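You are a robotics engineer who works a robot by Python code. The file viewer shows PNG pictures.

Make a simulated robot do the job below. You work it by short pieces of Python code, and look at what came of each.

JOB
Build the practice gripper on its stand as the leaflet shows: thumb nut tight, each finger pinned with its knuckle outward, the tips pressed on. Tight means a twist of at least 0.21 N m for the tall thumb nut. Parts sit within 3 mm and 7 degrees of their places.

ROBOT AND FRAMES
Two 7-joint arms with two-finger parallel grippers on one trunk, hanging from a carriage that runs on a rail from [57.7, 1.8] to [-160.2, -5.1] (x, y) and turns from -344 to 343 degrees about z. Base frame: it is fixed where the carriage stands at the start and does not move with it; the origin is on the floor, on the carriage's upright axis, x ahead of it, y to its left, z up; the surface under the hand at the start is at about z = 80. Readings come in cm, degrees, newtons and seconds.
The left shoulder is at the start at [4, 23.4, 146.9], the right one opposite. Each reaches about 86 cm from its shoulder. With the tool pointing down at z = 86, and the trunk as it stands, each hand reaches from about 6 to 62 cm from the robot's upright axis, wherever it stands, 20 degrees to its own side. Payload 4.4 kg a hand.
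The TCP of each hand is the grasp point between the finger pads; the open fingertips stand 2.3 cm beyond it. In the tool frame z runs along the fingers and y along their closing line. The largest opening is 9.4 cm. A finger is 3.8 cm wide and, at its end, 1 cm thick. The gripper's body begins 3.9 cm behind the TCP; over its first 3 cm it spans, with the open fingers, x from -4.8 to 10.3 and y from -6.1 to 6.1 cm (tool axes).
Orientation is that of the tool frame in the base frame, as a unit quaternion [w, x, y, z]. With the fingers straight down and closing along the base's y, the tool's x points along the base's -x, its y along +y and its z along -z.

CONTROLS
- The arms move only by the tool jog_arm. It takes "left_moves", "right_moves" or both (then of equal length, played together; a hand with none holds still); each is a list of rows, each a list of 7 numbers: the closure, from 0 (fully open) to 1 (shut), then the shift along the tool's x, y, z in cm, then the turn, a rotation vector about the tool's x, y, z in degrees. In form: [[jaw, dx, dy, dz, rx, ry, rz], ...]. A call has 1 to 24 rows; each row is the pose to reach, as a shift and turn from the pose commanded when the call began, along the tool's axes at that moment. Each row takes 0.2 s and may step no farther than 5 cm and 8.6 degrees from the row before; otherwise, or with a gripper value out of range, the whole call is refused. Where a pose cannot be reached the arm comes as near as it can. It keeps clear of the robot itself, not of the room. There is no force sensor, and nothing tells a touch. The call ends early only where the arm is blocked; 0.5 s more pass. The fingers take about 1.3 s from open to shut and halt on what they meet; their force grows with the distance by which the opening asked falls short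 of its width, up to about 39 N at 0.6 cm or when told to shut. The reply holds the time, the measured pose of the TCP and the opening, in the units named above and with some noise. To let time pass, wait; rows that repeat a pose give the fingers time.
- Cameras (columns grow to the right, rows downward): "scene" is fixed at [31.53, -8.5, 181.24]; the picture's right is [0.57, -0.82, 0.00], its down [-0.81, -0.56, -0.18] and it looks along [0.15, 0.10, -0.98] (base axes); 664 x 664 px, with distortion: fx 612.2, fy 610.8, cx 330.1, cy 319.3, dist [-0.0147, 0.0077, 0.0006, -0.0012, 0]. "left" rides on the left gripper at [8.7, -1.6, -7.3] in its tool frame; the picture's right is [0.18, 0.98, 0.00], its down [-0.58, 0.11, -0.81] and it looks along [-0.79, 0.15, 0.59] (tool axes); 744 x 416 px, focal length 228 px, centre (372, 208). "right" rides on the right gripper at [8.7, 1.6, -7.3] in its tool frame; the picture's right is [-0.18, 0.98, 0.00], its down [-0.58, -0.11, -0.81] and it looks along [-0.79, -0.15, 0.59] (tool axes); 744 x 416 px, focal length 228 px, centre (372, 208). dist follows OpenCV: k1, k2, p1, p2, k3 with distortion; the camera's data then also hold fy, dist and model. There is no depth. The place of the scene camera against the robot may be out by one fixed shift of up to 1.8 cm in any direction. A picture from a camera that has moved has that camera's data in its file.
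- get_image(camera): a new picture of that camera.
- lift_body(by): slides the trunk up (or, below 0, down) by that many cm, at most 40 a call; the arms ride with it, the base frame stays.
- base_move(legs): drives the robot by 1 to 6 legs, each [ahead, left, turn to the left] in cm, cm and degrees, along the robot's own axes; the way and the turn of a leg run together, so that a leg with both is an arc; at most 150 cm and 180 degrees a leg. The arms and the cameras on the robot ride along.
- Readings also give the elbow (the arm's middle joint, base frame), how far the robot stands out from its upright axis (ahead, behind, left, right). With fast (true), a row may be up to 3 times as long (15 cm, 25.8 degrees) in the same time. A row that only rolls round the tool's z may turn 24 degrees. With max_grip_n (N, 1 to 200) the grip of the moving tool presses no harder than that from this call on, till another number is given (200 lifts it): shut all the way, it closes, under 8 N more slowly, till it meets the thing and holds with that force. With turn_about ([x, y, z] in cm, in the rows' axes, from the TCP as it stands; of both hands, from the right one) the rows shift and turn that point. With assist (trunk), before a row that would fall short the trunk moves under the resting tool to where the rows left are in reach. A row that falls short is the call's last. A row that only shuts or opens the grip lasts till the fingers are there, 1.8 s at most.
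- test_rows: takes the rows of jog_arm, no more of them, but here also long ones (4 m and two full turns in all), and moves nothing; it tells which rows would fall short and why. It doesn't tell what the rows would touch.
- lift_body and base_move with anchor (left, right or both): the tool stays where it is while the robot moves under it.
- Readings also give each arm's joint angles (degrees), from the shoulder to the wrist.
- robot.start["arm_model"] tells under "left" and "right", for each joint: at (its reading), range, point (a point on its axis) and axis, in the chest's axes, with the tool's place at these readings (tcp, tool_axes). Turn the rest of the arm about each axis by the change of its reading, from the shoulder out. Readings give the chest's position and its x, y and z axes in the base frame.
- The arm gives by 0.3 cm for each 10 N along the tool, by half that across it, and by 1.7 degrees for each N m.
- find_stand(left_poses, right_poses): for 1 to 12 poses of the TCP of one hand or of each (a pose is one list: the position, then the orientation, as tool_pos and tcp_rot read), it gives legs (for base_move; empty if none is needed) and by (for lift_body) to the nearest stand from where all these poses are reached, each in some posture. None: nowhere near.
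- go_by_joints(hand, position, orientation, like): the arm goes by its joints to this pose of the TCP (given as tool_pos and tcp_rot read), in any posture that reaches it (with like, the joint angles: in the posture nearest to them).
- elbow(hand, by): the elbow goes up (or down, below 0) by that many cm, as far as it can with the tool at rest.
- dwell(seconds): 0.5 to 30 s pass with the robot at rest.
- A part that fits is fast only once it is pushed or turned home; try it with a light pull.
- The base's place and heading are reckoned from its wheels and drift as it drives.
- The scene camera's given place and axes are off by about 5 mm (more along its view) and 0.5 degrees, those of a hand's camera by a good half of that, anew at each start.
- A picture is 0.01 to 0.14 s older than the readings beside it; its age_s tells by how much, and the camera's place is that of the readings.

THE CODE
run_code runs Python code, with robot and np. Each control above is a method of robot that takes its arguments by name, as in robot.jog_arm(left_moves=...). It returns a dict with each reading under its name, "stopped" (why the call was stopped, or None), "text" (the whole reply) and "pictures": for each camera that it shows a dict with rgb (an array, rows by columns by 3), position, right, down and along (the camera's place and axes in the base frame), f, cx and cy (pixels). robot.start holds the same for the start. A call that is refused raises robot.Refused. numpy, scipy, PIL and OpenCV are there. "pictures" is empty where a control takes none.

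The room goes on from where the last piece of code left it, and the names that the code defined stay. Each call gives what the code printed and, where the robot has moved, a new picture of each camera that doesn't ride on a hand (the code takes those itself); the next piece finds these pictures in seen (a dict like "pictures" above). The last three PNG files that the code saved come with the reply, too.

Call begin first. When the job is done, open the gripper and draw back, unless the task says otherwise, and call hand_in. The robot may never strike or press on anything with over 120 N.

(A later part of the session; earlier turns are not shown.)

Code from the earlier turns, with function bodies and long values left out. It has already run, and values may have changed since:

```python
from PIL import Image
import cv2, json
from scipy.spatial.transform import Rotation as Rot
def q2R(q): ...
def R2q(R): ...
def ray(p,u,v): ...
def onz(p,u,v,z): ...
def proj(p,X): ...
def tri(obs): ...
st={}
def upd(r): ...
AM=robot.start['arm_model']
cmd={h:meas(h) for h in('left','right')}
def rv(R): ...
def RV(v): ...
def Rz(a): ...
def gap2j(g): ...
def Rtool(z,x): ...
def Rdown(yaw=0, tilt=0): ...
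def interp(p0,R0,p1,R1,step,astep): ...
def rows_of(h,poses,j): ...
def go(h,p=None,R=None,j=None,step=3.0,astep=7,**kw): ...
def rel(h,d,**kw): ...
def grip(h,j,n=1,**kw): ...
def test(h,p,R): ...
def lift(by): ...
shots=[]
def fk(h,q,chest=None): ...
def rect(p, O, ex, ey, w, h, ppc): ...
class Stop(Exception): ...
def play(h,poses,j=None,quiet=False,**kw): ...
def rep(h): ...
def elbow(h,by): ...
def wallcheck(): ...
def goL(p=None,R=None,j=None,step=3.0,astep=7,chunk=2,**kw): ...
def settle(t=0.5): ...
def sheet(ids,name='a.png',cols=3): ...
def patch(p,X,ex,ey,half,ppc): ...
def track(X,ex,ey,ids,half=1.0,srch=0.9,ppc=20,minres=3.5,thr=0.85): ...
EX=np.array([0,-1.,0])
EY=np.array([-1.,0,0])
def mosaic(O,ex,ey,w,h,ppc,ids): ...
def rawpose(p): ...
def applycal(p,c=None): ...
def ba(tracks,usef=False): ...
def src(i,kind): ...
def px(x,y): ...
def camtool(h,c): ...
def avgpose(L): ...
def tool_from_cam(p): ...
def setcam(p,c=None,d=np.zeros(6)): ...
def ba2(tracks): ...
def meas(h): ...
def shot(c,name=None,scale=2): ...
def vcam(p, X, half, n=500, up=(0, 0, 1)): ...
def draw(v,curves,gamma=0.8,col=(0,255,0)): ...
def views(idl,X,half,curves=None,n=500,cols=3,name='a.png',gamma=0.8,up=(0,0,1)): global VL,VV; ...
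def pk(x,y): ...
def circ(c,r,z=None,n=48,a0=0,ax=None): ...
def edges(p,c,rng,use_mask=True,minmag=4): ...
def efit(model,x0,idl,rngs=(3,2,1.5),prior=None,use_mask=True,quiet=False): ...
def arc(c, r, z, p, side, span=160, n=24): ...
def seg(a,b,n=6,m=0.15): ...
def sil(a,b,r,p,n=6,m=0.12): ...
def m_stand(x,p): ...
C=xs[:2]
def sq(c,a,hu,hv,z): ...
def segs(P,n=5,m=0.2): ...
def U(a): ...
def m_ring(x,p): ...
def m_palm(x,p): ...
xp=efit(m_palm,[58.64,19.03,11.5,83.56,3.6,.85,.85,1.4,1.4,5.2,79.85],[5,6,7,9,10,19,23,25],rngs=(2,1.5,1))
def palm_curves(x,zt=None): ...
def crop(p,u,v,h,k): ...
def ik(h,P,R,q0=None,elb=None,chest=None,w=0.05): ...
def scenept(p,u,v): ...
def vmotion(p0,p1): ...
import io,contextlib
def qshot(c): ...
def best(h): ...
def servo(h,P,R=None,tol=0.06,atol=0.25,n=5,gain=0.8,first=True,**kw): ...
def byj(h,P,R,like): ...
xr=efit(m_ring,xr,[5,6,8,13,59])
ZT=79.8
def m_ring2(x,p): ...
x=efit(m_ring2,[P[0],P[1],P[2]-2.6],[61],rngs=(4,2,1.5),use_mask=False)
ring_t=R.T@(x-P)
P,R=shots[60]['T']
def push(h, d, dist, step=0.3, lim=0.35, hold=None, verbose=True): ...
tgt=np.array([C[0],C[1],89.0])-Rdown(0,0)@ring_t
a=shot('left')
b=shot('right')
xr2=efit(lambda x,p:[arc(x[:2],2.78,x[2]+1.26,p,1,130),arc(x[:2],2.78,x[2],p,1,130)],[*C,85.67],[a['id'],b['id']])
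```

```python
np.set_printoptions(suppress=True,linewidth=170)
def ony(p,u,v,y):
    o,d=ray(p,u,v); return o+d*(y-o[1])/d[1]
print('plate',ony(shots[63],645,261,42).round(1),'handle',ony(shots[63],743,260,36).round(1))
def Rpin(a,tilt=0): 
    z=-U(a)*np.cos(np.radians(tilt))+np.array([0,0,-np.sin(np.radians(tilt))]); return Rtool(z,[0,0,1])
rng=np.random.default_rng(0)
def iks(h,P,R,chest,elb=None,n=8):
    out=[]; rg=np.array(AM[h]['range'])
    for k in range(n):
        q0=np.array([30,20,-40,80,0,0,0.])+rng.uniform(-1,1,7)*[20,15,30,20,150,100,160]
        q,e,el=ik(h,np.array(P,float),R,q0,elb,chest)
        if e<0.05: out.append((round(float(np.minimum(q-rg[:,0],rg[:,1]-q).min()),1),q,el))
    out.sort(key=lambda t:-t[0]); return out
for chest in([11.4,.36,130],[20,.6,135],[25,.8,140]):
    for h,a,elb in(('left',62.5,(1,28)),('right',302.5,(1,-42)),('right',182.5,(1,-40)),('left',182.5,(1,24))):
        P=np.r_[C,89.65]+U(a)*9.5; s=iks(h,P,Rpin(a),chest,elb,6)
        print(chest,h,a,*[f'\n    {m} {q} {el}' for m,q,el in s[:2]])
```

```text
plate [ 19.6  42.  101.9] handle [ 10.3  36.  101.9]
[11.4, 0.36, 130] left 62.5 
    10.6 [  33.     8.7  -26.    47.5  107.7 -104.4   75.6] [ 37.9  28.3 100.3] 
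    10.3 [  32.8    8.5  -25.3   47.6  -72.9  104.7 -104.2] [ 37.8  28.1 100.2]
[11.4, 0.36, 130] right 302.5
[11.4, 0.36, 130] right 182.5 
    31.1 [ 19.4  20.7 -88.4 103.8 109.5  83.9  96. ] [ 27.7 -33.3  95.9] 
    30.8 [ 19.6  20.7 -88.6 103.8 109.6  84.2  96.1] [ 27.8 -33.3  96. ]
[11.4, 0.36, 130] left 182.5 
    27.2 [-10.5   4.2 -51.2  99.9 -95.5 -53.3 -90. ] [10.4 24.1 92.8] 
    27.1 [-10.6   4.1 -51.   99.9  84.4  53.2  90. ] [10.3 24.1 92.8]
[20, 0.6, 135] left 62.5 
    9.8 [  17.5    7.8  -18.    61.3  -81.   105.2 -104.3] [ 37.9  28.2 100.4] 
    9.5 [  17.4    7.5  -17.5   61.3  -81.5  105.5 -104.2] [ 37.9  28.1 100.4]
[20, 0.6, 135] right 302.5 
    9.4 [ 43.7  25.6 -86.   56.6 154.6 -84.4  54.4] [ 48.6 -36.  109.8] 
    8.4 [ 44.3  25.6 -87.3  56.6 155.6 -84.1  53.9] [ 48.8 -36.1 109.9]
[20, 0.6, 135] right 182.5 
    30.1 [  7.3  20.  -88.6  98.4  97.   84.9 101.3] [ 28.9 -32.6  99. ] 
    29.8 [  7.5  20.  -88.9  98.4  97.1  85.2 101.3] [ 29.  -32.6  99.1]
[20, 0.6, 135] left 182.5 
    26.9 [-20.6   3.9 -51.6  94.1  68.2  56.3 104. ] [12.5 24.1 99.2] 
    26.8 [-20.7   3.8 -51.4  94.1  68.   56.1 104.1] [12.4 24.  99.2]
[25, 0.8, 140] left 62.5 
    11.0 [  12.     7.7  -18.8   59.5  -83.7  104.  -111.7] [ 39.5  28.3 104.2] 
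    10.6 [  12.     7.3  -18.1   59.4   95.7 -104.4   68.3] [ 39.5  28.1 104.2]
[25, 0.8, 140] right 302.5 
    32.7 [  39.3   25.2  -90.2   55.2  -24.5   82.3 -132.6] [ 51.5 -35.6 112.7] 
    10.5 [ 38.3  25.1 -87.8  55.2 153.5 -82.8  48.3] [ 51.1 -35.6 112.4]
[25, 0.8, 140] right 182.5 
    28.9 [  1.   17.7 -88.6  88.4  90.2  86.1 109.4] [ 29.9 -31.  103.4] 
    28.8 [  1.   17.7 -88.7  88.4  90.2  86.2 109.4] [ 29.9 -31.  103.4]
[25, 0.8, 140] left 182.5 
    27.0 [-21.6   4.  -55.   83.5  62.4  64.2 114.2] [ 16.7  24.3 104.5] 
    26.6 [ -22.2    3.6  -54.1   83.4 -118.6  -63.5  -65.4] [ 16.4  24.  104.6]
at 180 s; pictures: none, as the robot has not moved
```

```python
def m_hex(x,p):
    c=np.r_[C,0]; out=[]
    for k in range(6):
        a=x[0]+60*k; n=U(a+30); 
        if n@(p['position']-c-[0,0,87]-n)>0.25*np.linalg.norm(p['position'][:2]-C):
            out.append(seg(c+U(a)*x[1]+[0,0,x[2]],c+U(a+60)*x[1]+[0,0,x[2]],5,.2))
    return out
xh=efit(m_hex,[2.5,1.15,85.85],[5,6,7,8,9,11,12,13,21],rngs=(1.5,1,1))
def topv(p,X,half,ppc=100):
    I=rect(p,np.array(X)+[half,half,0],EX,EY,2*half,2*half,ppc); return I
W=[]
for i in [12,64,66,5]:
    I=(255*(topv(shots[i],[*C,88.55],2)/255)**0.7).astype(np.uint8).copy()
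    h=circ(C,1.13,0,6,2.5); cv2.polylines(I,[np.stack([200-(h[:,1]-C[1])*100,200-(h[:,0]-C[0])*100],1).astype(np.int32)],False,(0,255,0),1,cv2.LINE_AA); W.append(I)
Image.fromarray(np.hstack(W)).save('a.png')
S=np.r_[xp[:2],0]+U(xp[2])*xp[4]
goL([S[0],S[1],94],Rdown(xp[2],0),j=gap2j(5.5)); goL([S[0],S[1],89]); settle()
a=shot('left','left')
xp2=efit(m_palm,xp,[a['id']],rngs=(2,1.5,1),prior=[9,9,9]+[.01]*8,use_mask=True)
```

```text
fit [ 2.02   1.157 85.763] n 109 med 0.14
left at [62.27 19.61 93.94] err [ 0.09 -0.16 -0.06] rerr [-0.1  0.   0.2] gap 5.49 q [19.2, 5.7, -16.2, 73.9, 10.5, -91.1, 24.9] elb [ 30.  27. 113.] cz 146.93
left at [62.42 19.56 89.09] err [ 0.24 -0.2   0.09] rerr [-0.1 -0.   0. ] gap 5.49 q [20.5, 4.5, -16.7, 63.1, 9.9, -81.7, 23.8] elb [ 31.  26. 113.] cz 146.94
shot 68 left
fit [58.731 19.103 11.138 83.518  3.616  0.744  0.849  1.235  1.341  5.295 79.985] n 105 med 0.12
at 185 s; pictures: scene, a.png, left.png
```

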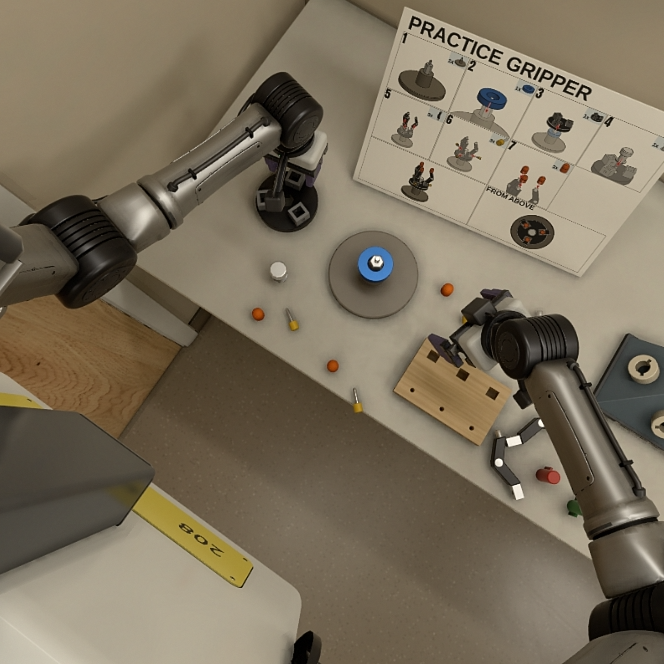

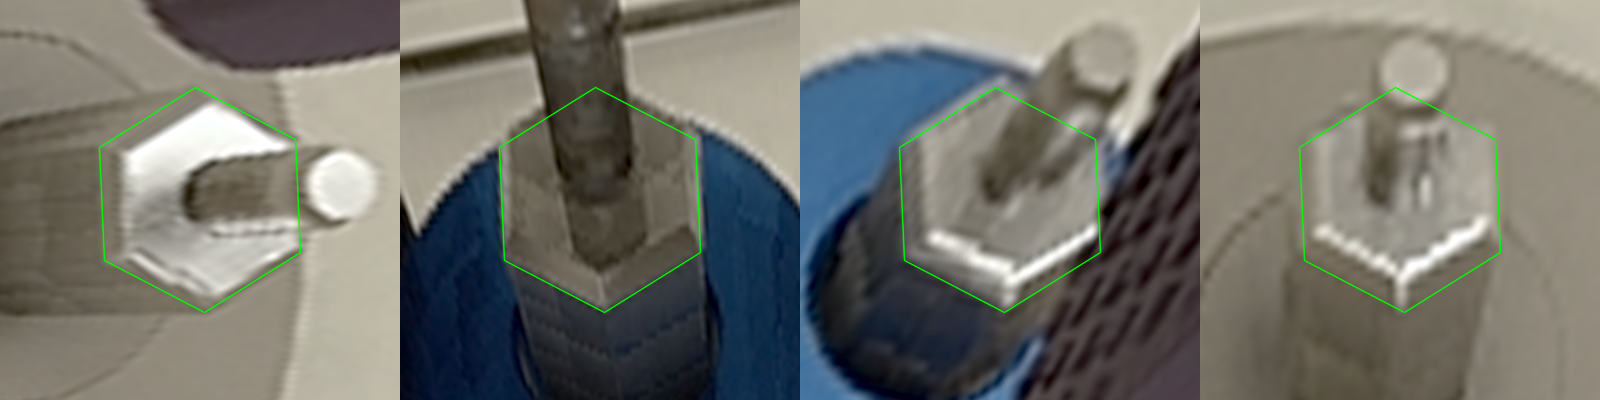

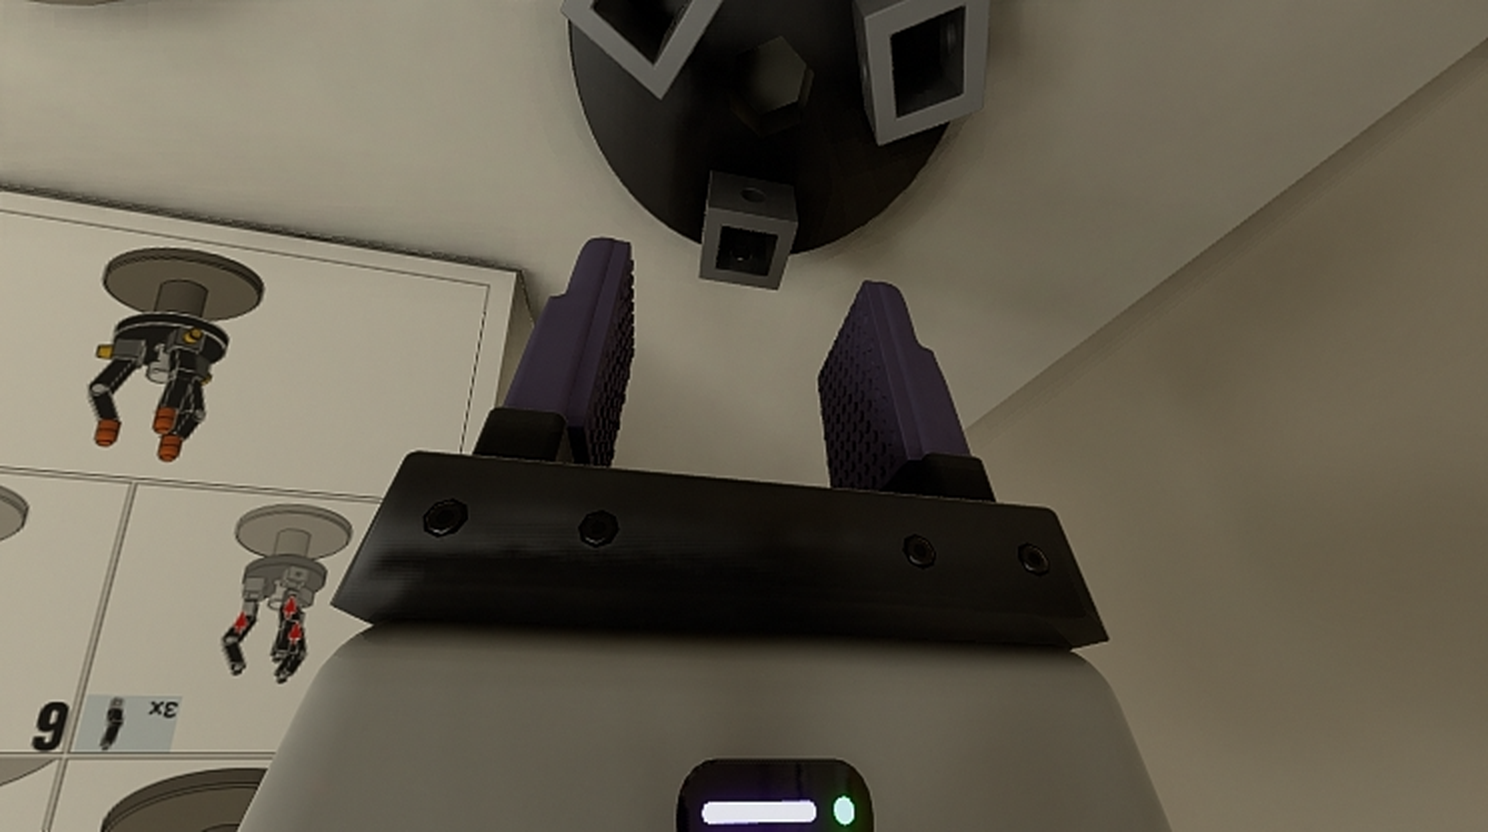

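```python
S=np.r_[(xp[:2]+xp2[:2])/2,0]+U(11.1)*3.55
servo('left',[S[0],S[1],83.85],Rdown(11.1,0),tol=0.08,step=1.5)
grip('left',1.0,max_grip_n=200); settle(); rep('left')
a=shot('left')
goL(cmd['left'][0]+[0,0,3],step=1); settle(1); b=shot('left','left')
def palm6(x,p):
    # x: centre of the socket-top plane, rotation vector (deg) on top of yaw x[6]
    R=RV([x[3],x[4],0])@Rz(x[5]); out=[]
    for k in range(3):
        a=120*k; s=U(a)*3.59
        cs=segs(sq(s,a,.73,.83,0))+segs(sq(s,a,1.245,1.34,0))
        out+=[x[:3]+c@R.T for c in cs]
    return out
def palmviz(x):
    R=RV([x[3],x[4],0])@Rz(x[5]); return [x[:3]+c@R.T for c in palm_curves([0,0,0,0])]
for s in(a,b):
    P,R=s['T']; yaw=np.degrees(np.arctan2(-R[1,0],-R[0,0])); c0=P-U(yaw)*3.55+[0,0,-0.3]
    x=efit(palm6,[*c0,0,0,yaw],[s['id']],rngs=(3,2,1.5,1),use_mask=False); s['palm']=x
    print(' in tool',(R.T@(x[:3]-P)).round(2),rv(RV([x[3],x[4],0])@Rz(x[5])@(R@np.diag([-1,1,-1])).T).round(1))
views([b],b['palm'][:3]-[0,0,1],6,palmviz(b['palm']),n=800,gamma=0.5)
```

```text
left servo 3 at [62.21 19.81 83.85] res [-0.03 -0.04  0.  ] [ 0.   0.1 -0.1] gap 5.48 q [23.3, 3.0, -16.7, 48.9, 9.8, -70.8, 22.1] elb [ 33.  25. 114.]
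left at [62.2 20.  83.9] err [0.17 0.09 0.25] rerr [ 0.  -0.1  0.1] gap 2.66 q [23.2, 3.1, -16.7, 48.9, 9.8, -70.7, 22.1] elb [ 33.  25. 114.] cz 146.93
left at [62.2 20.  83.9] err [0.17 0.09 0.25] rerr [ 0.  -0.1  0.1] gap 2.66 q [23.2, 3.1, -16.7, 48.9, 9.8, -70.7, 22.1] elb [ 33.  25. 114.] cz 146.93
shot 69 left
left at [61.99 19.98 86.79] err [-0.03  0.07  0.14] rerr [-0.  -0.1  0.1] gap 2.66 q [20.7, 4.2, -16.4, 58.5, 9.8, -77.5, 22.9] elb [ 31.  26. 113.] cz 146.93
shot 70 left
fit [58.715 19.341 83.554 -0.078  0.294 11.489] n 107 med 0.31
 in tool [3.51 0.05 0.34] [-0.1  0.4  0.2]
fit [58.492 19.308 86.339 -0.339 -0.024 11.195] n 110 med 0.26
 in tool [3.52 0.06 0.35] [-0.3  0.1  0. ]
at 194 s; pictures: scene, left.png, a.png
```

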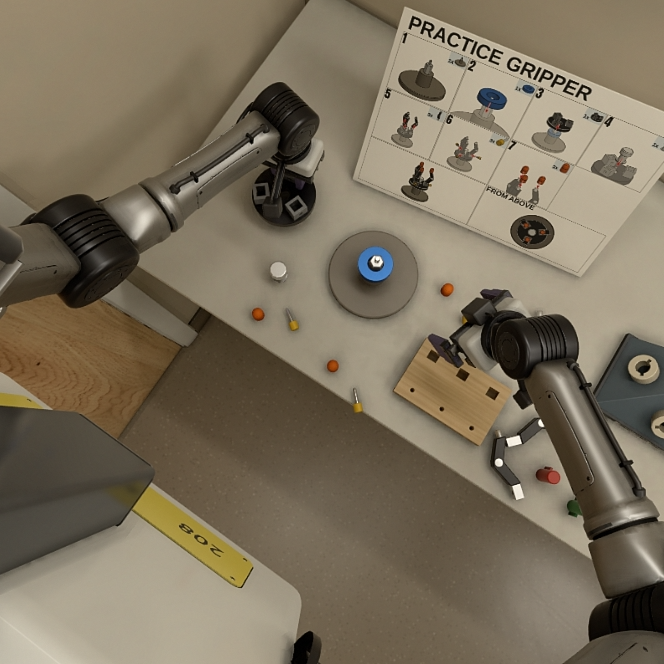

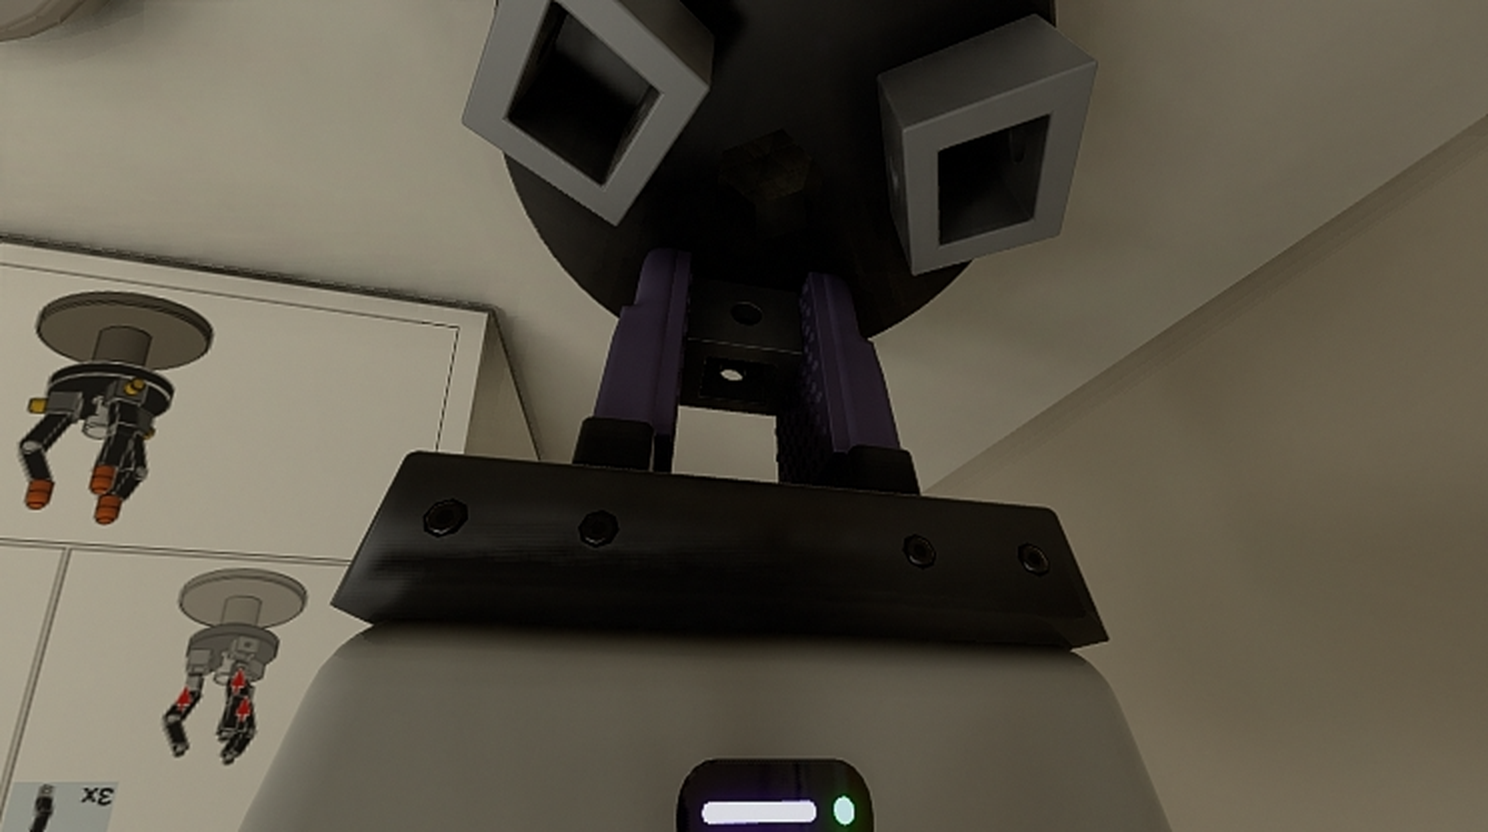

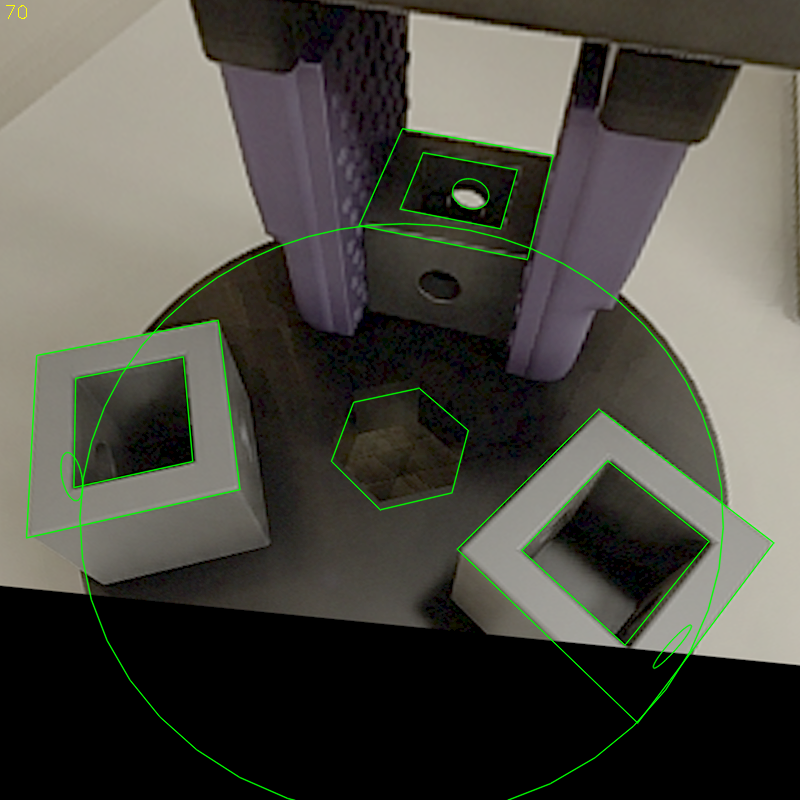

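```python
C=np.array([56.42,-0.21]); HEX=2.2
palm_t=np.array([3.52,0.06,4.07])
goL([61,19,97.5],step=2)
Rp=Rdown(HEX+60,0)
def ptgt(z): return np.r_[C,z]-Rp@palm_t
goL(ptgt(93.4),Rp,step=2,astep=6)
servo('left',ptgt(90.6),Rp,step=1)
a=shot('left','left'); b=shot('right')
def palm_inhand(s):
    P,R=s['T']; yaw=np.degrees(np.arctan2(-R[1,0],-R[0,0])); c0=P+R@[3.52,.06,.35]
    x=efit(palm6,[*c0,0,0,yaw],[s['id']],rngs=(3,2,1.5,1),use_mask=False); s['palm']=x
    print(' in tool',(R.T@(x[:3]-P)).round(2),rv(RV([x[3],x[4],0])@Rz(x[5])@(R@np.diag([-1,1,-1])).T).round(1)); return x
x=palm_inhand(a)
views([a,b],[*C,90],5,[circ(C,.39,90),circ(C,1.15,88.45,6,HEX),circ(C,2.78,87.07),circ(x,5.3,x[2]-3.72)],n=700,gamma=0.5)
```

```text
left at [61.03 19.04 97.62] err [0.03 0.04 0.12] rerr [-0.  -0.1  0.1] gap 2.66 q [17.3, 5.8, -15.8, 83.1, 10.1, -98.1, 26.0] elb [ 30.  27. 112.] cz 146.93
left at [58.07  2.93 97.3 ] err [-0.04  0.05 -0.17] rerr [0.3 0.1 0. ] gap 2.66 q [17.0, -7.9, -25.6, 78.7, 0.2, -97.6, 88.7] elb [ 29.  18. 113.] cz 146.94
left servo 5 at [58.04  2.88 94.65] res [ 0.07 -0.    0.02] [0.  0.1 0.3] gap 2.66 q [16.8, -8.0, -25.3, 74.2, 0.2, -92.8, 88.1] elb [ 29.  17. 112.]
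shot 71 left
shot 72 right
fit [56.328 -0.194 94.301 -0.193 -0.353 61.878] n 112 med 0.31
 in tool [3.52 0.06 0.35] [-0.2 -0.3 -0. ]
at 206 s; pictures: scene, left.png, a.png
```

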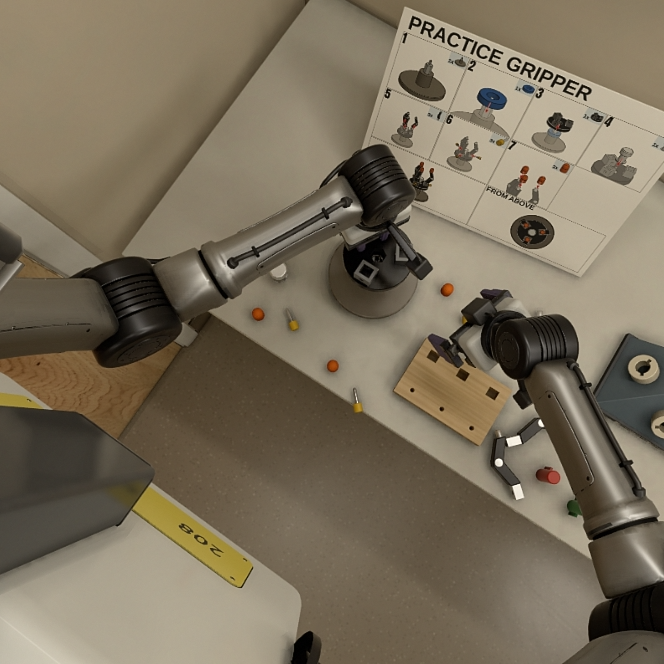

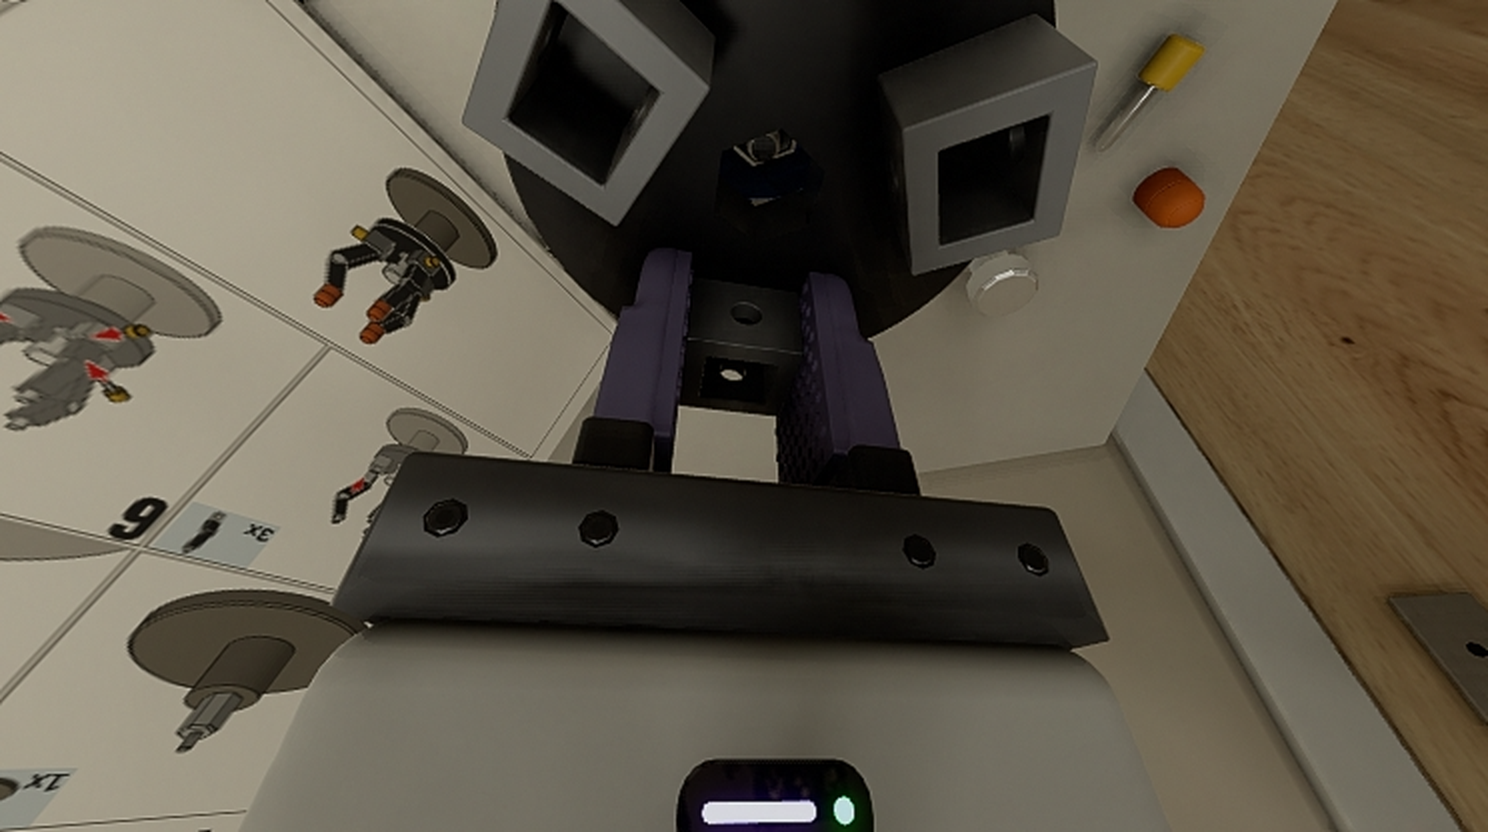

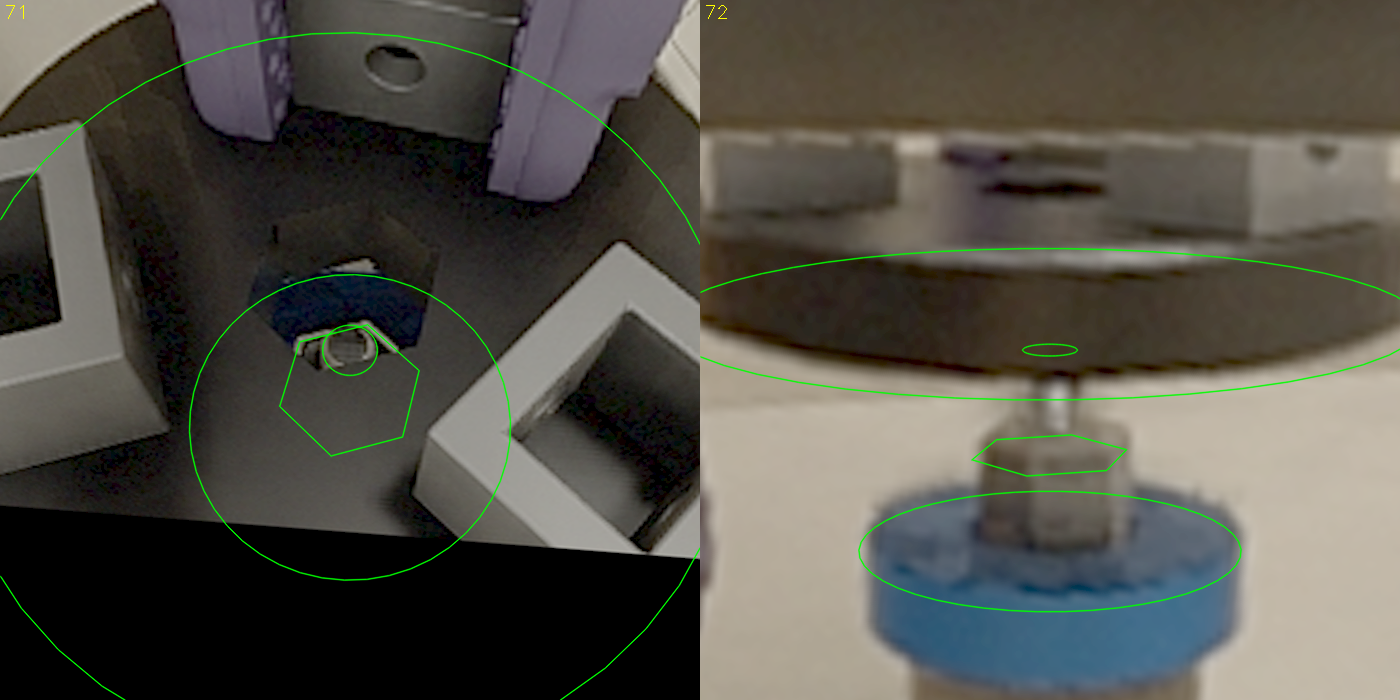

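```python
for i in (63,65,67,72):
    p=shots[i]; print(i,p['T'][0].round(2),tool_from_cam(p)[0].round(2),p['tool'][0],rv(p['T'][1]@shots[63]['T'][1].T).round(2),vmotion(shots[63],p).round(2))
views([63,65,67,72],[*C,85],8,[circ(C,.39,90),circ(C,2.146,85.82),circ(C,2.146,81.276),circ(C,2.78,87.07),circ(C,7.495,81.276)],n=600,cols=2,gamma=0.6)
```

```text
63 [ 55.21 -17.    92.94] [ 55.26 -17.07  93.  ] [ 55.19 -16.86  92.91] [0. 0. 0.] [0. 0. 0. 0. 0. 0.]
65 [ 55.11 -17.1   92.94] [ 55.23 -17.08  93.02] [ 54.97 -17.07  92.92] [-0.06 -0.   -0.03] [-0.02 -0.03  0.02 -0.02 -0.01  0.02]
67 [ 55.15 -17.01  92.9 ] [ 55.23 -17.03  93.01] [ 55.13 -17.02  92.82] [-0.02  0.02 -0.02] [-0.03  0.03  0.02  0.    0.01  0.01]
72 [ 55.16 -17.    92.97] [ 55.21 -17.03  93.01] [ 55.19 -16.99  93.04] [-0.02  0.03 -0.02] [-0.04  0.04  0.01 -0.    0.01 -0.01]
at 206 s; pictures: a.png
```

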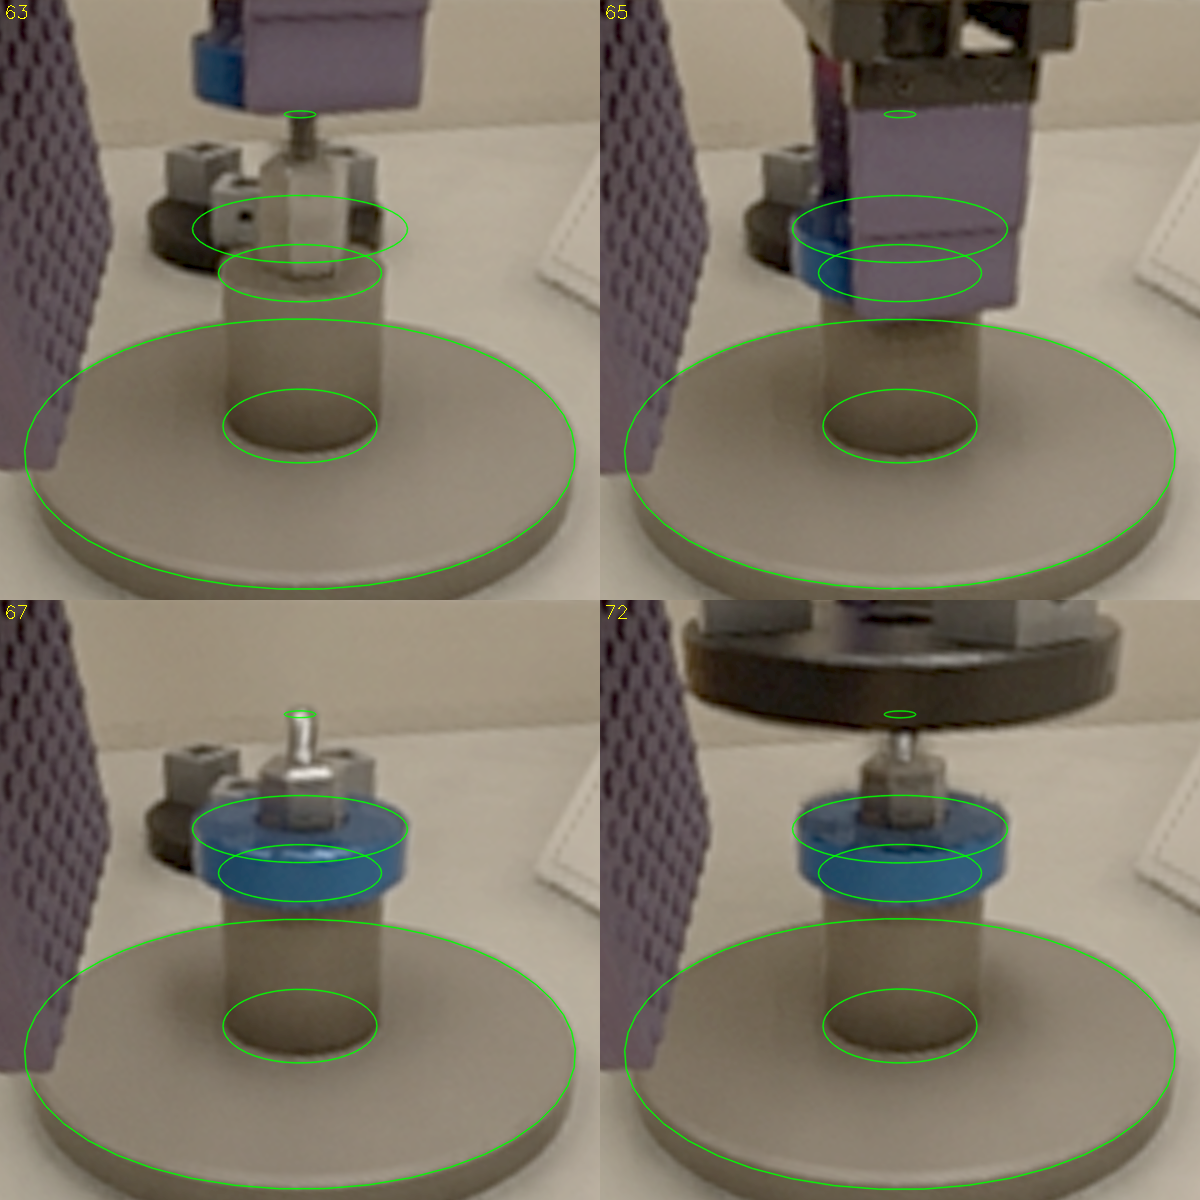

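```python
E={'cam':[],'tool':[],'avg':[],'fk':[],'cmd':[]}
p0=shots[34]
for i in range(35,59):
    p=shots[i]; v=vmotion(p0,p)[:3]
    c=tool_from_cam(p)[0]; E['cam'].append(c-v); E['tool'].append(p['tool'][0]-v); E['avg'].append(p['T'][0]-v); E['fk'].append(3*p['T'][0]-c-p['tool'][0]-v); E['cmd'].append(p['cmd'][0]-v)
for k in E: print(k,np.std(E[k],0).round(3),(np.mean(E[k],0)-np.mean(E['avg'],0)).round(3))
```

```text
cam [0.053 0.067 0.047] [0.052 0.063 0.07 ]
tool [0.058 0.046 0.058] [0.008 0.051 0.027]
avg [0.027 0.028 0.034] [0. 0. 0.]
fk [0.026 0.032 0.041] [-0.06  -0.114 -0.098]
cmd [0.043 0.047 0.049] [-0.069  0.006  0.156]
at 206 s; pictures: none, as the robot has not moved
```

```python
HIST={'left':[],'right':[]}; CH=[np.array([11.39,0.36,146.88])]
def fused(h,cam=None):
    if np.linalg.norm(np.array(st['chest position'])-CH[0])>0.45:
        CH[0]=np.array(st['chest position'],float); HIST['left'].clear(); HIST['right'].clear()
    q=np.array(st[h+'_joint angles']); F=fk(h,q,CH[0])[:2]; F=(F[0],Rot.from_matrix(F[1]).as_matrix())
    for kind,T in(('t',(np.array(st[h+'_tool_pos'],float),q2R(st[h+'_tcp_rot']))),('c',cam)):
        if T is None: continue
        d=np.r_[T[0]-F[0],rv(T[1]@F[1].T)]
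        prev=[e for e in HIST[h] if e[0]==kind][-1:]
        if prev and np.linalg.norm(prev[0][3]-T[0])<0.025: continue
        HIST[h].append((kind,q,d,T[0]))
    Hs=HIST[h][-60:]; w=np.array([np.exp(-.5*(np.linalg.norm(e[1]-q)/12)**2)+1e-3 for e in Hs]); d=(w[:,None]*np.array([e[2] for e in Hs])).sum(0)/w.sum()
    P,R=F[0]+d[:3],RV(d[3:])@F[1]
    cur=avgpose([(np.array(st[h+'_tool_pos'],float),q2R(st[h+'_tcp_rot']))]+([cam] if cam is not None else []))
    k=0.25 if cam is not None else 0.15
    return P*(1-k)+cur[0]*k, RV(k*rv(cur[1]@R.T))@R
def meas(h): return fused(h)
def shot(c,name=None,scale=2):
    p=robot.get_image(camera=c)['pictures'][c]; p['cam']=c; shots.append(p); p['id']=len(shots)-1
    if c!='scene':
        p['tool']=(np.array(st[c+'_tool_pos'],float), q2R(st[c+'_tcp_rot'])); p['gap']=st[c+'_finger_gap']; p['q']=st[c+'_joint angles']
        o,R,f=rawpose(p); U_,_,Vt=np.linalg.svd(R); p['raw0']=(o,U_@Vt)
        p['T']=fused(c,tool_from_cam(p)); p['cmd']=cmd[c]; setcam(p); p['both']={h:meas(h) for h in cmd}
    if name:
        I=Image.fromarray(p['rgb']); I=I.resize((I.width*scale,I.height*scale),Image.LANCZOS); I.save(name+'.png')
    print('shot',p['id'],c); return p
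for z in(90.1,89.6): servo('left',ptgt(z),Rp,step=1,n=2)
servo('left',ptgt(88.95),Rp,step=0.5,tol=0.05,atol=0.35)
a=shot('left'); x=palm_inhand(a)
print(tri([(a,*proj(a,[*C,90.08]))]) if 0 else '')
views([a],[*C,90],2.5,[circ(C,.3,90.08),circ(C,1.0,88.65,6,HEX),circ(x,1.24,x[2]-2.35,6,x[5])],n=800,gamma=0.45)
```

```text
left servo 2 at [58.1   2.87 94.17] res [0.02 0.   0.  ] [-0.   0.  -0.3] gap 2.66 q [16.9, -8.1, -25.1, 73.1, 0.0, -91.8, 88.5] elb [ 29.  17. 113.]
left servo 2 at [58.06  2.86 93.62] res [0.06 0.02 0.05] [0.  0.2 0. ] gap 2.66 q [16.9, -8.1, -25.1, 72.2, 0.0, -90.7, 88.2] elb [ 29.  17. 113.]
left servo 5 at [58.16  2.88 93.  ] res [-0.05  0.    0.02] [-0.   0.2  0.1] gap 2.66 q [17.1, -8.2, -25.0, 70.7, -0.1, -89.4, 88.1] elb [ 29.  17. 112.]
shot 73 left
fit [56.477 -0.196 92.63  -0.171 -0.275 62.166] n 110 med 0.35
 in tool [3.5  0.05 0.36] [-0.2 -0.1  0.1]
at 219 s; pictures: scene, a.png
```

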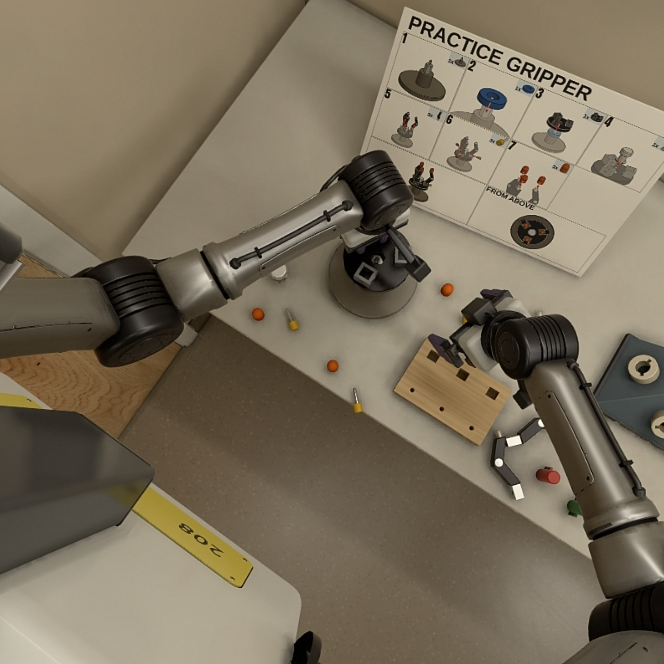

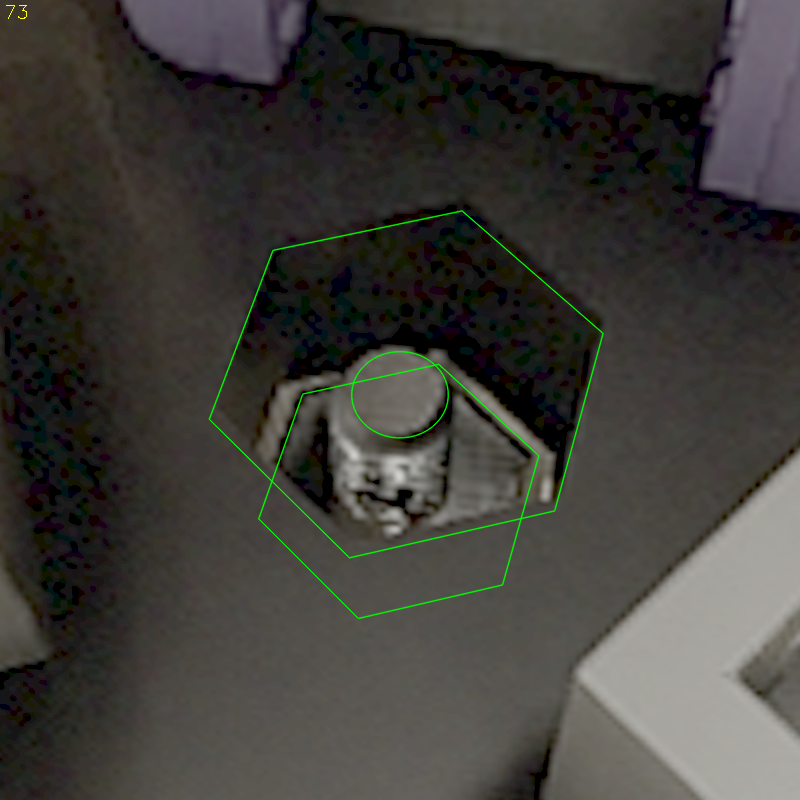

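```python
def qfit(*a,**k):
    with contextlib.redirect_stdout(io.StringIO()): return efit(*a,**k)
for k in range(10):
    rel('left',[0,0,-0.2],quiet=True); s=qshot('left'); P,R=s['T']
    x=qfit(palm6,[*(P+R@[3.52,.06,.35]),0,0,62.2],[s['id']],rngs=(3,2,1.5,1),use_mask=False)
    t=R.T@(x[:3]-P); print(k,'cmdz',cmd['left'][0][2].round(2),'tcp',P.round(2),'palm',x.round(2),'intool',t.round(2))
    if abs(t[2]-0.35)>0.12: print('contact'); break
a=shot('left'); b=shot('right')
views([a,b],[*C,88.5],5,n=700,gamma=0.5)
```

```text
0 cmdz 92.74 tcp [58.16  2.89 92.92] palm [56.48 -0.18 92.55 -0.17 -0.22 62.18] intool [3.5  0.05 0.36]
1 cmdz 92.54 tcp [58.04  2.87 92.71] palm [56.36 -0.2  92.35 -0.17 -0.2  62.22] intool [3.5  0.05 0.36]
2 cmdz 92.34 tcp [58.04  2.8  92.46] palm [56.35 -0.27 92.1  -0.22 -0.19 62.13] intool [3.5  0.05 0.36]
3 cmdz 92.14 tcp [58.08  2.81 92.16] palm [56.38 -0.27 91.81 -0.2  -0.16 61.95] intool [3.51 0.06 0.36]
4 cmdz 91.94 tcp [58.13  2.87 92.13] palm [56.42 -0.2  91.77 -0.27 -0.32 61.91] intool [3.51 0.06 0.36]
5 cmdz 91.74 tcp [58.15  2.91 91.86] palm [56.45 -0.17 91.51 -0.38 -0.44 61.93] intool [3.51 0.06 0.36]
6 cmdz 91.54 tcp [58.08  2.83 91.63] palm [56.38 -0.25 91.28 -0.41 -0.39 61.9 ] intool [3.51 0.06 0.36]
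7 cmdz 91.34 tcp [58.03  2.92 91.36] palm [56.33 -0.16 91.02 -0.46 -0.34 62.03] intool [3.51 0.06 0.36]
8 cmdz 91.14 tcp [58.12  2.9  91.34] palm [56.42 -0.17 90.99 -0.39 -0.36 61.97] intool [3.51 0.06 0.36]
9 cmdz 90.94 tcp [58.09  2.86 91.29] palm [56.38 -0.21 90.95 -0.42 -0.17 61.8 ] intool [3.51 0.06 0.36]
shot 84 left
shot 85 right
at 224 s; pictures: scene, a.png
```

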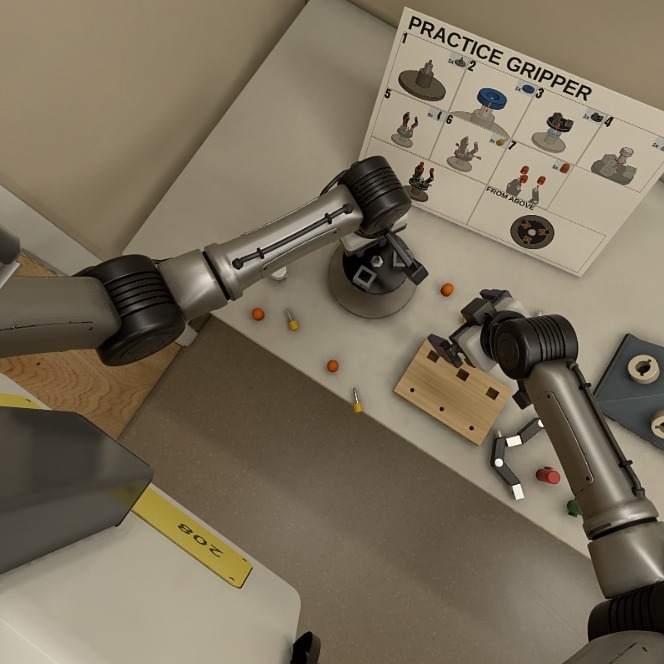

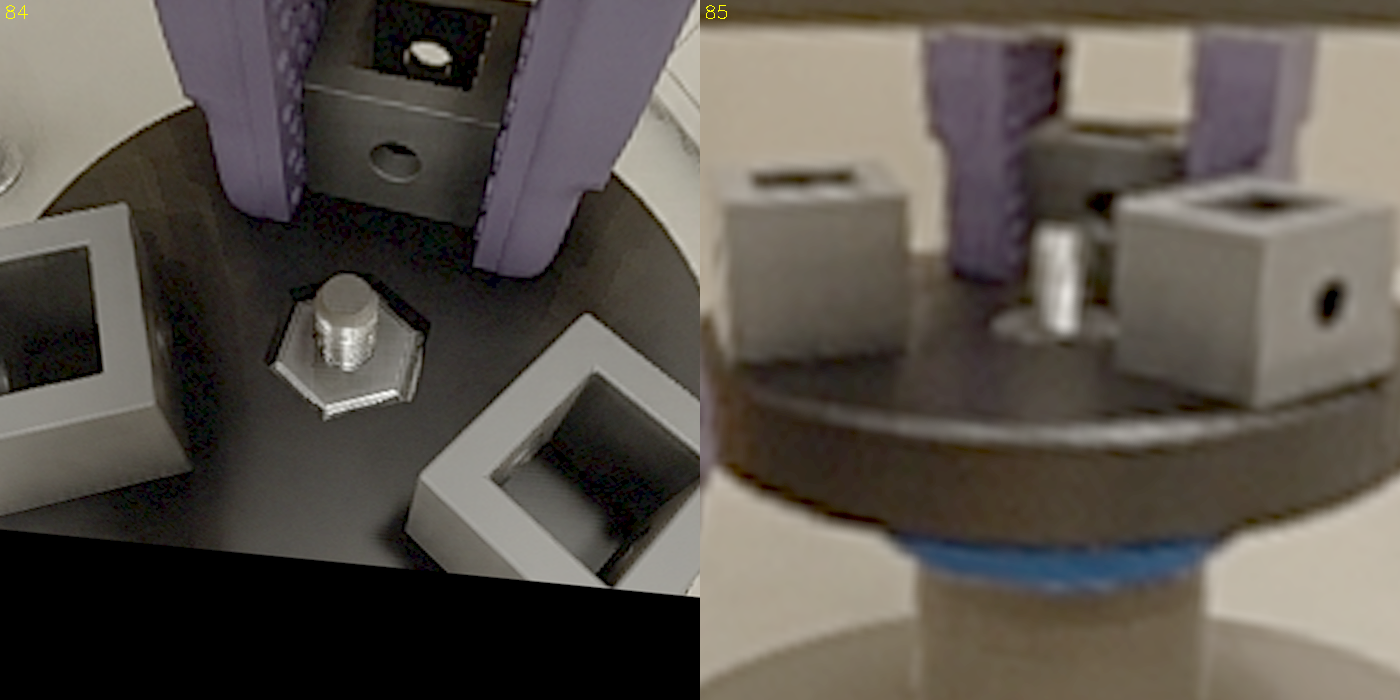

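```python
rel('left',[0,0,-0.15]); rel('left',[0,0,0.3])
grip('left',gap2j(5.0)); settle()
goL(cmd['left'][0]+[0,0,5],step=1.5); settle(); a=shot('left')
goL([55,4,98],Rdown(0,0),j=0); settle(); c=shot('left'); b=shot('right')
PALM=efit(palm6,[*C,90.9,0,0,62],[a['id'],c['id']],rngs=(3,2,1.5,1),use_mask=True)
views([a,c,b],[*C,88.5],6,palmviz(PALM),n=520,gamma=0.5)
```

```text
left at [58.14  2.85 91.34] err [-0.08 -0.11  0.55] rerr [-0.2  0.2 -0.3] gap 2.66 q [17.5, -8.5, -24.7, 67.1, 0.1, -86.5, 87.7] elb [ 29.  17. 113.] cz 146.95
left at [58.1   2.92 91.3 ] err [-0.11 -0.04  0.21] rerr [-0.2  0.1 -0.4] gap 2.66 q [17.4, -8.4, -24.7, 67.2, 0.1, -86.5, 87.6] elb [ 29.  17. 113.] cz 146.93
left at [58.31  2.82 91.29] err [ 0.09 -0.14  0.2 ] rerr [-0.3 -0.   0.2] gap 4.94 q [17.6, -8.6, -24.5, 66.8, 0.0, -86.2, 88.1] elb [ 29.  17. 113.] cz 146.93
left at [58.22  2.99 96.21] err [0.01 0.04 0.13] rerr [-0.2  0.1  0.2] gap 4.98 q [17.1, -7.7, -25.3, 76.7, 0.8, -95.4, 88.6] elb [ 29.  17. 112.] cz 146.9
shot 86 left
left at [55.    3.94 98.02] err [ 0.   -0.06  0.02] rerr [ 0.1 -0.3  0.2] gap 9.4 q [19.2, 4.8, -41.9, 87.4, 16.2, -98.6, 41.8] elb [ 30.  25. 112.] cz 146.8
shot 87 left
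shot 88 right
fit [56.306 -0.244 91.016 -0.264 -1.773 62.104] n 142 med 0.34
at 232 s; pictures: scene, a.png
```

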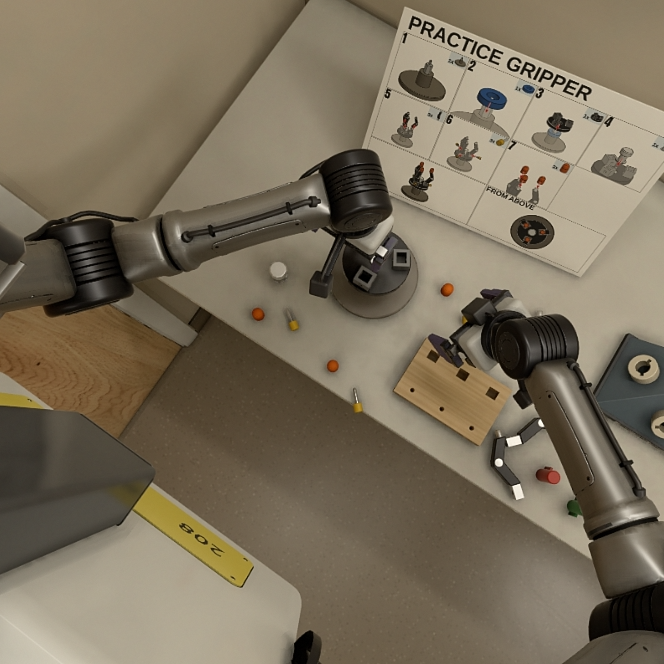

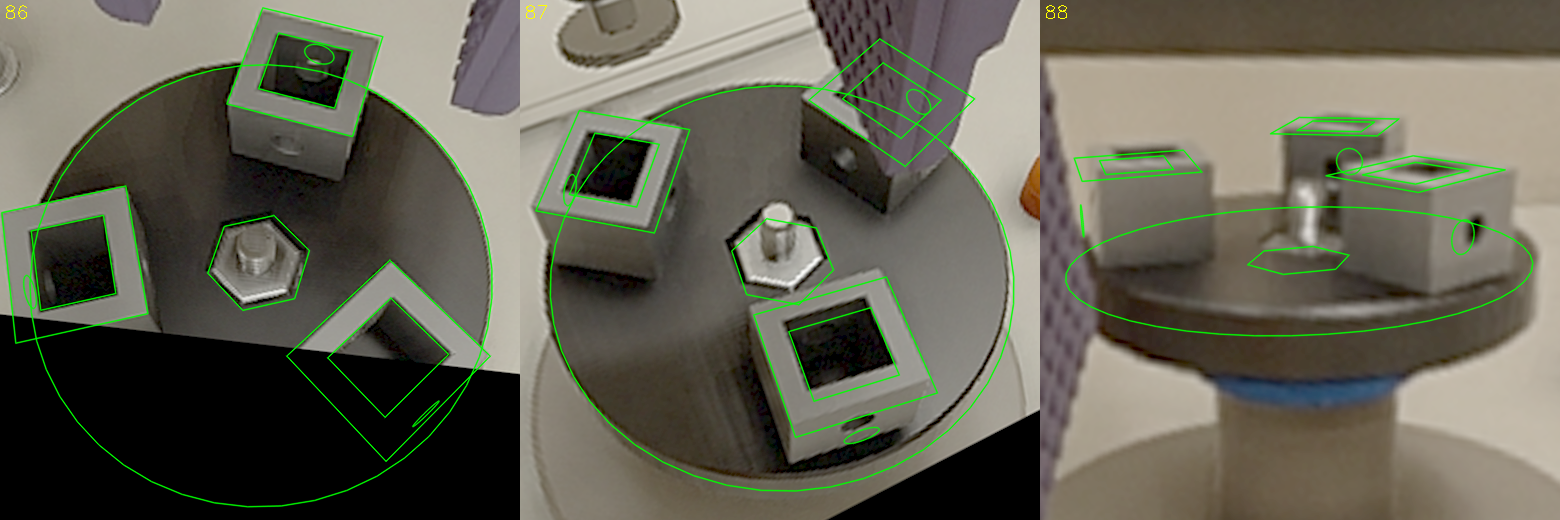

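```python
def palm4(x,p): return palm6([x[0],x[1],x[2],0,0,x[3]],p)
for i in(86,87): efit(palm4,[56.55,-.2,90.95,62],[i],rngs=(4,3,2,1.5,1))
for i in(63,67,72,85,88,87,66): print(i,end=' '); efit(lambda x,p:[arc(x[:2],7.495,81.276,p,-1,150,40)]+sil([*x[:2],81.6],[*x[:2],84],2.146,p,5),C,[i],rngs=(3,2,1.5))
s=shot('scene')
for i in(4,33,s['id']): print(i,end=' '); efit(lambda x,p:[arc(x[:2],7.3,81.276,p,1,170,40)],[57.6,.6],[i],rngs=(3,2,1.5))
for i in(86,87,88): print(shots[i]['T'][0].round(2),tool_from_cam(shots[i])[0].round(2),shots[i]['tool'][0],rv(shots[i]['T'][1]@tool_from_cam(shots[i])[1].T).round(2))
Image.fromarray(np.hstack([crop(p,374,274,55,5) for p in(shots[33],s)])).save('a.png')
```

```text
fit [56.327 -0.258 91.022 62.804] n 95 med 0.24
fit [56.513 -0.142 91.007 62.905] n 82 med 0.14
63 fit [56.59  0.1 ] n 36 med 0.11
67 fit [56.514 -0.087] n 41 med 0.15
72 fit [56.562  0.115] n 41 med 0.16
85 fit [56.676  0.102] n 44 med 0.17
88 fit [56.695  0.218] n 42 med 0.17
87 fit [56.42 -0.43] n 20 med 0.26
66 fit [56.305 -0.133] n 31 med 0.2
shot 89 scene
4 fit [56.982  0.429] n 40 med 0.24
33 fit [56.978  0.429] n 40 med 0.24
89 fit [56.91   0.474] n 38 med 0.25
[58.2   2.9  96.18] [58.14  2.88 96.14] [58.25  3.13 96.14] [-0.13  0.02 -0.02]
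[54.92  3.92 98.02] [54.87  3.83 97.93] [54.89  3.9  98.04] [ 0.02 -0.13  0.05]
[ 55.23 -17.05  93.05] [ 55.09 -17.11  92.89] [ 55.15 -16.91  92.87] [-0.01 -0.   -0.14]
at 232 s; pictures: a.png
```

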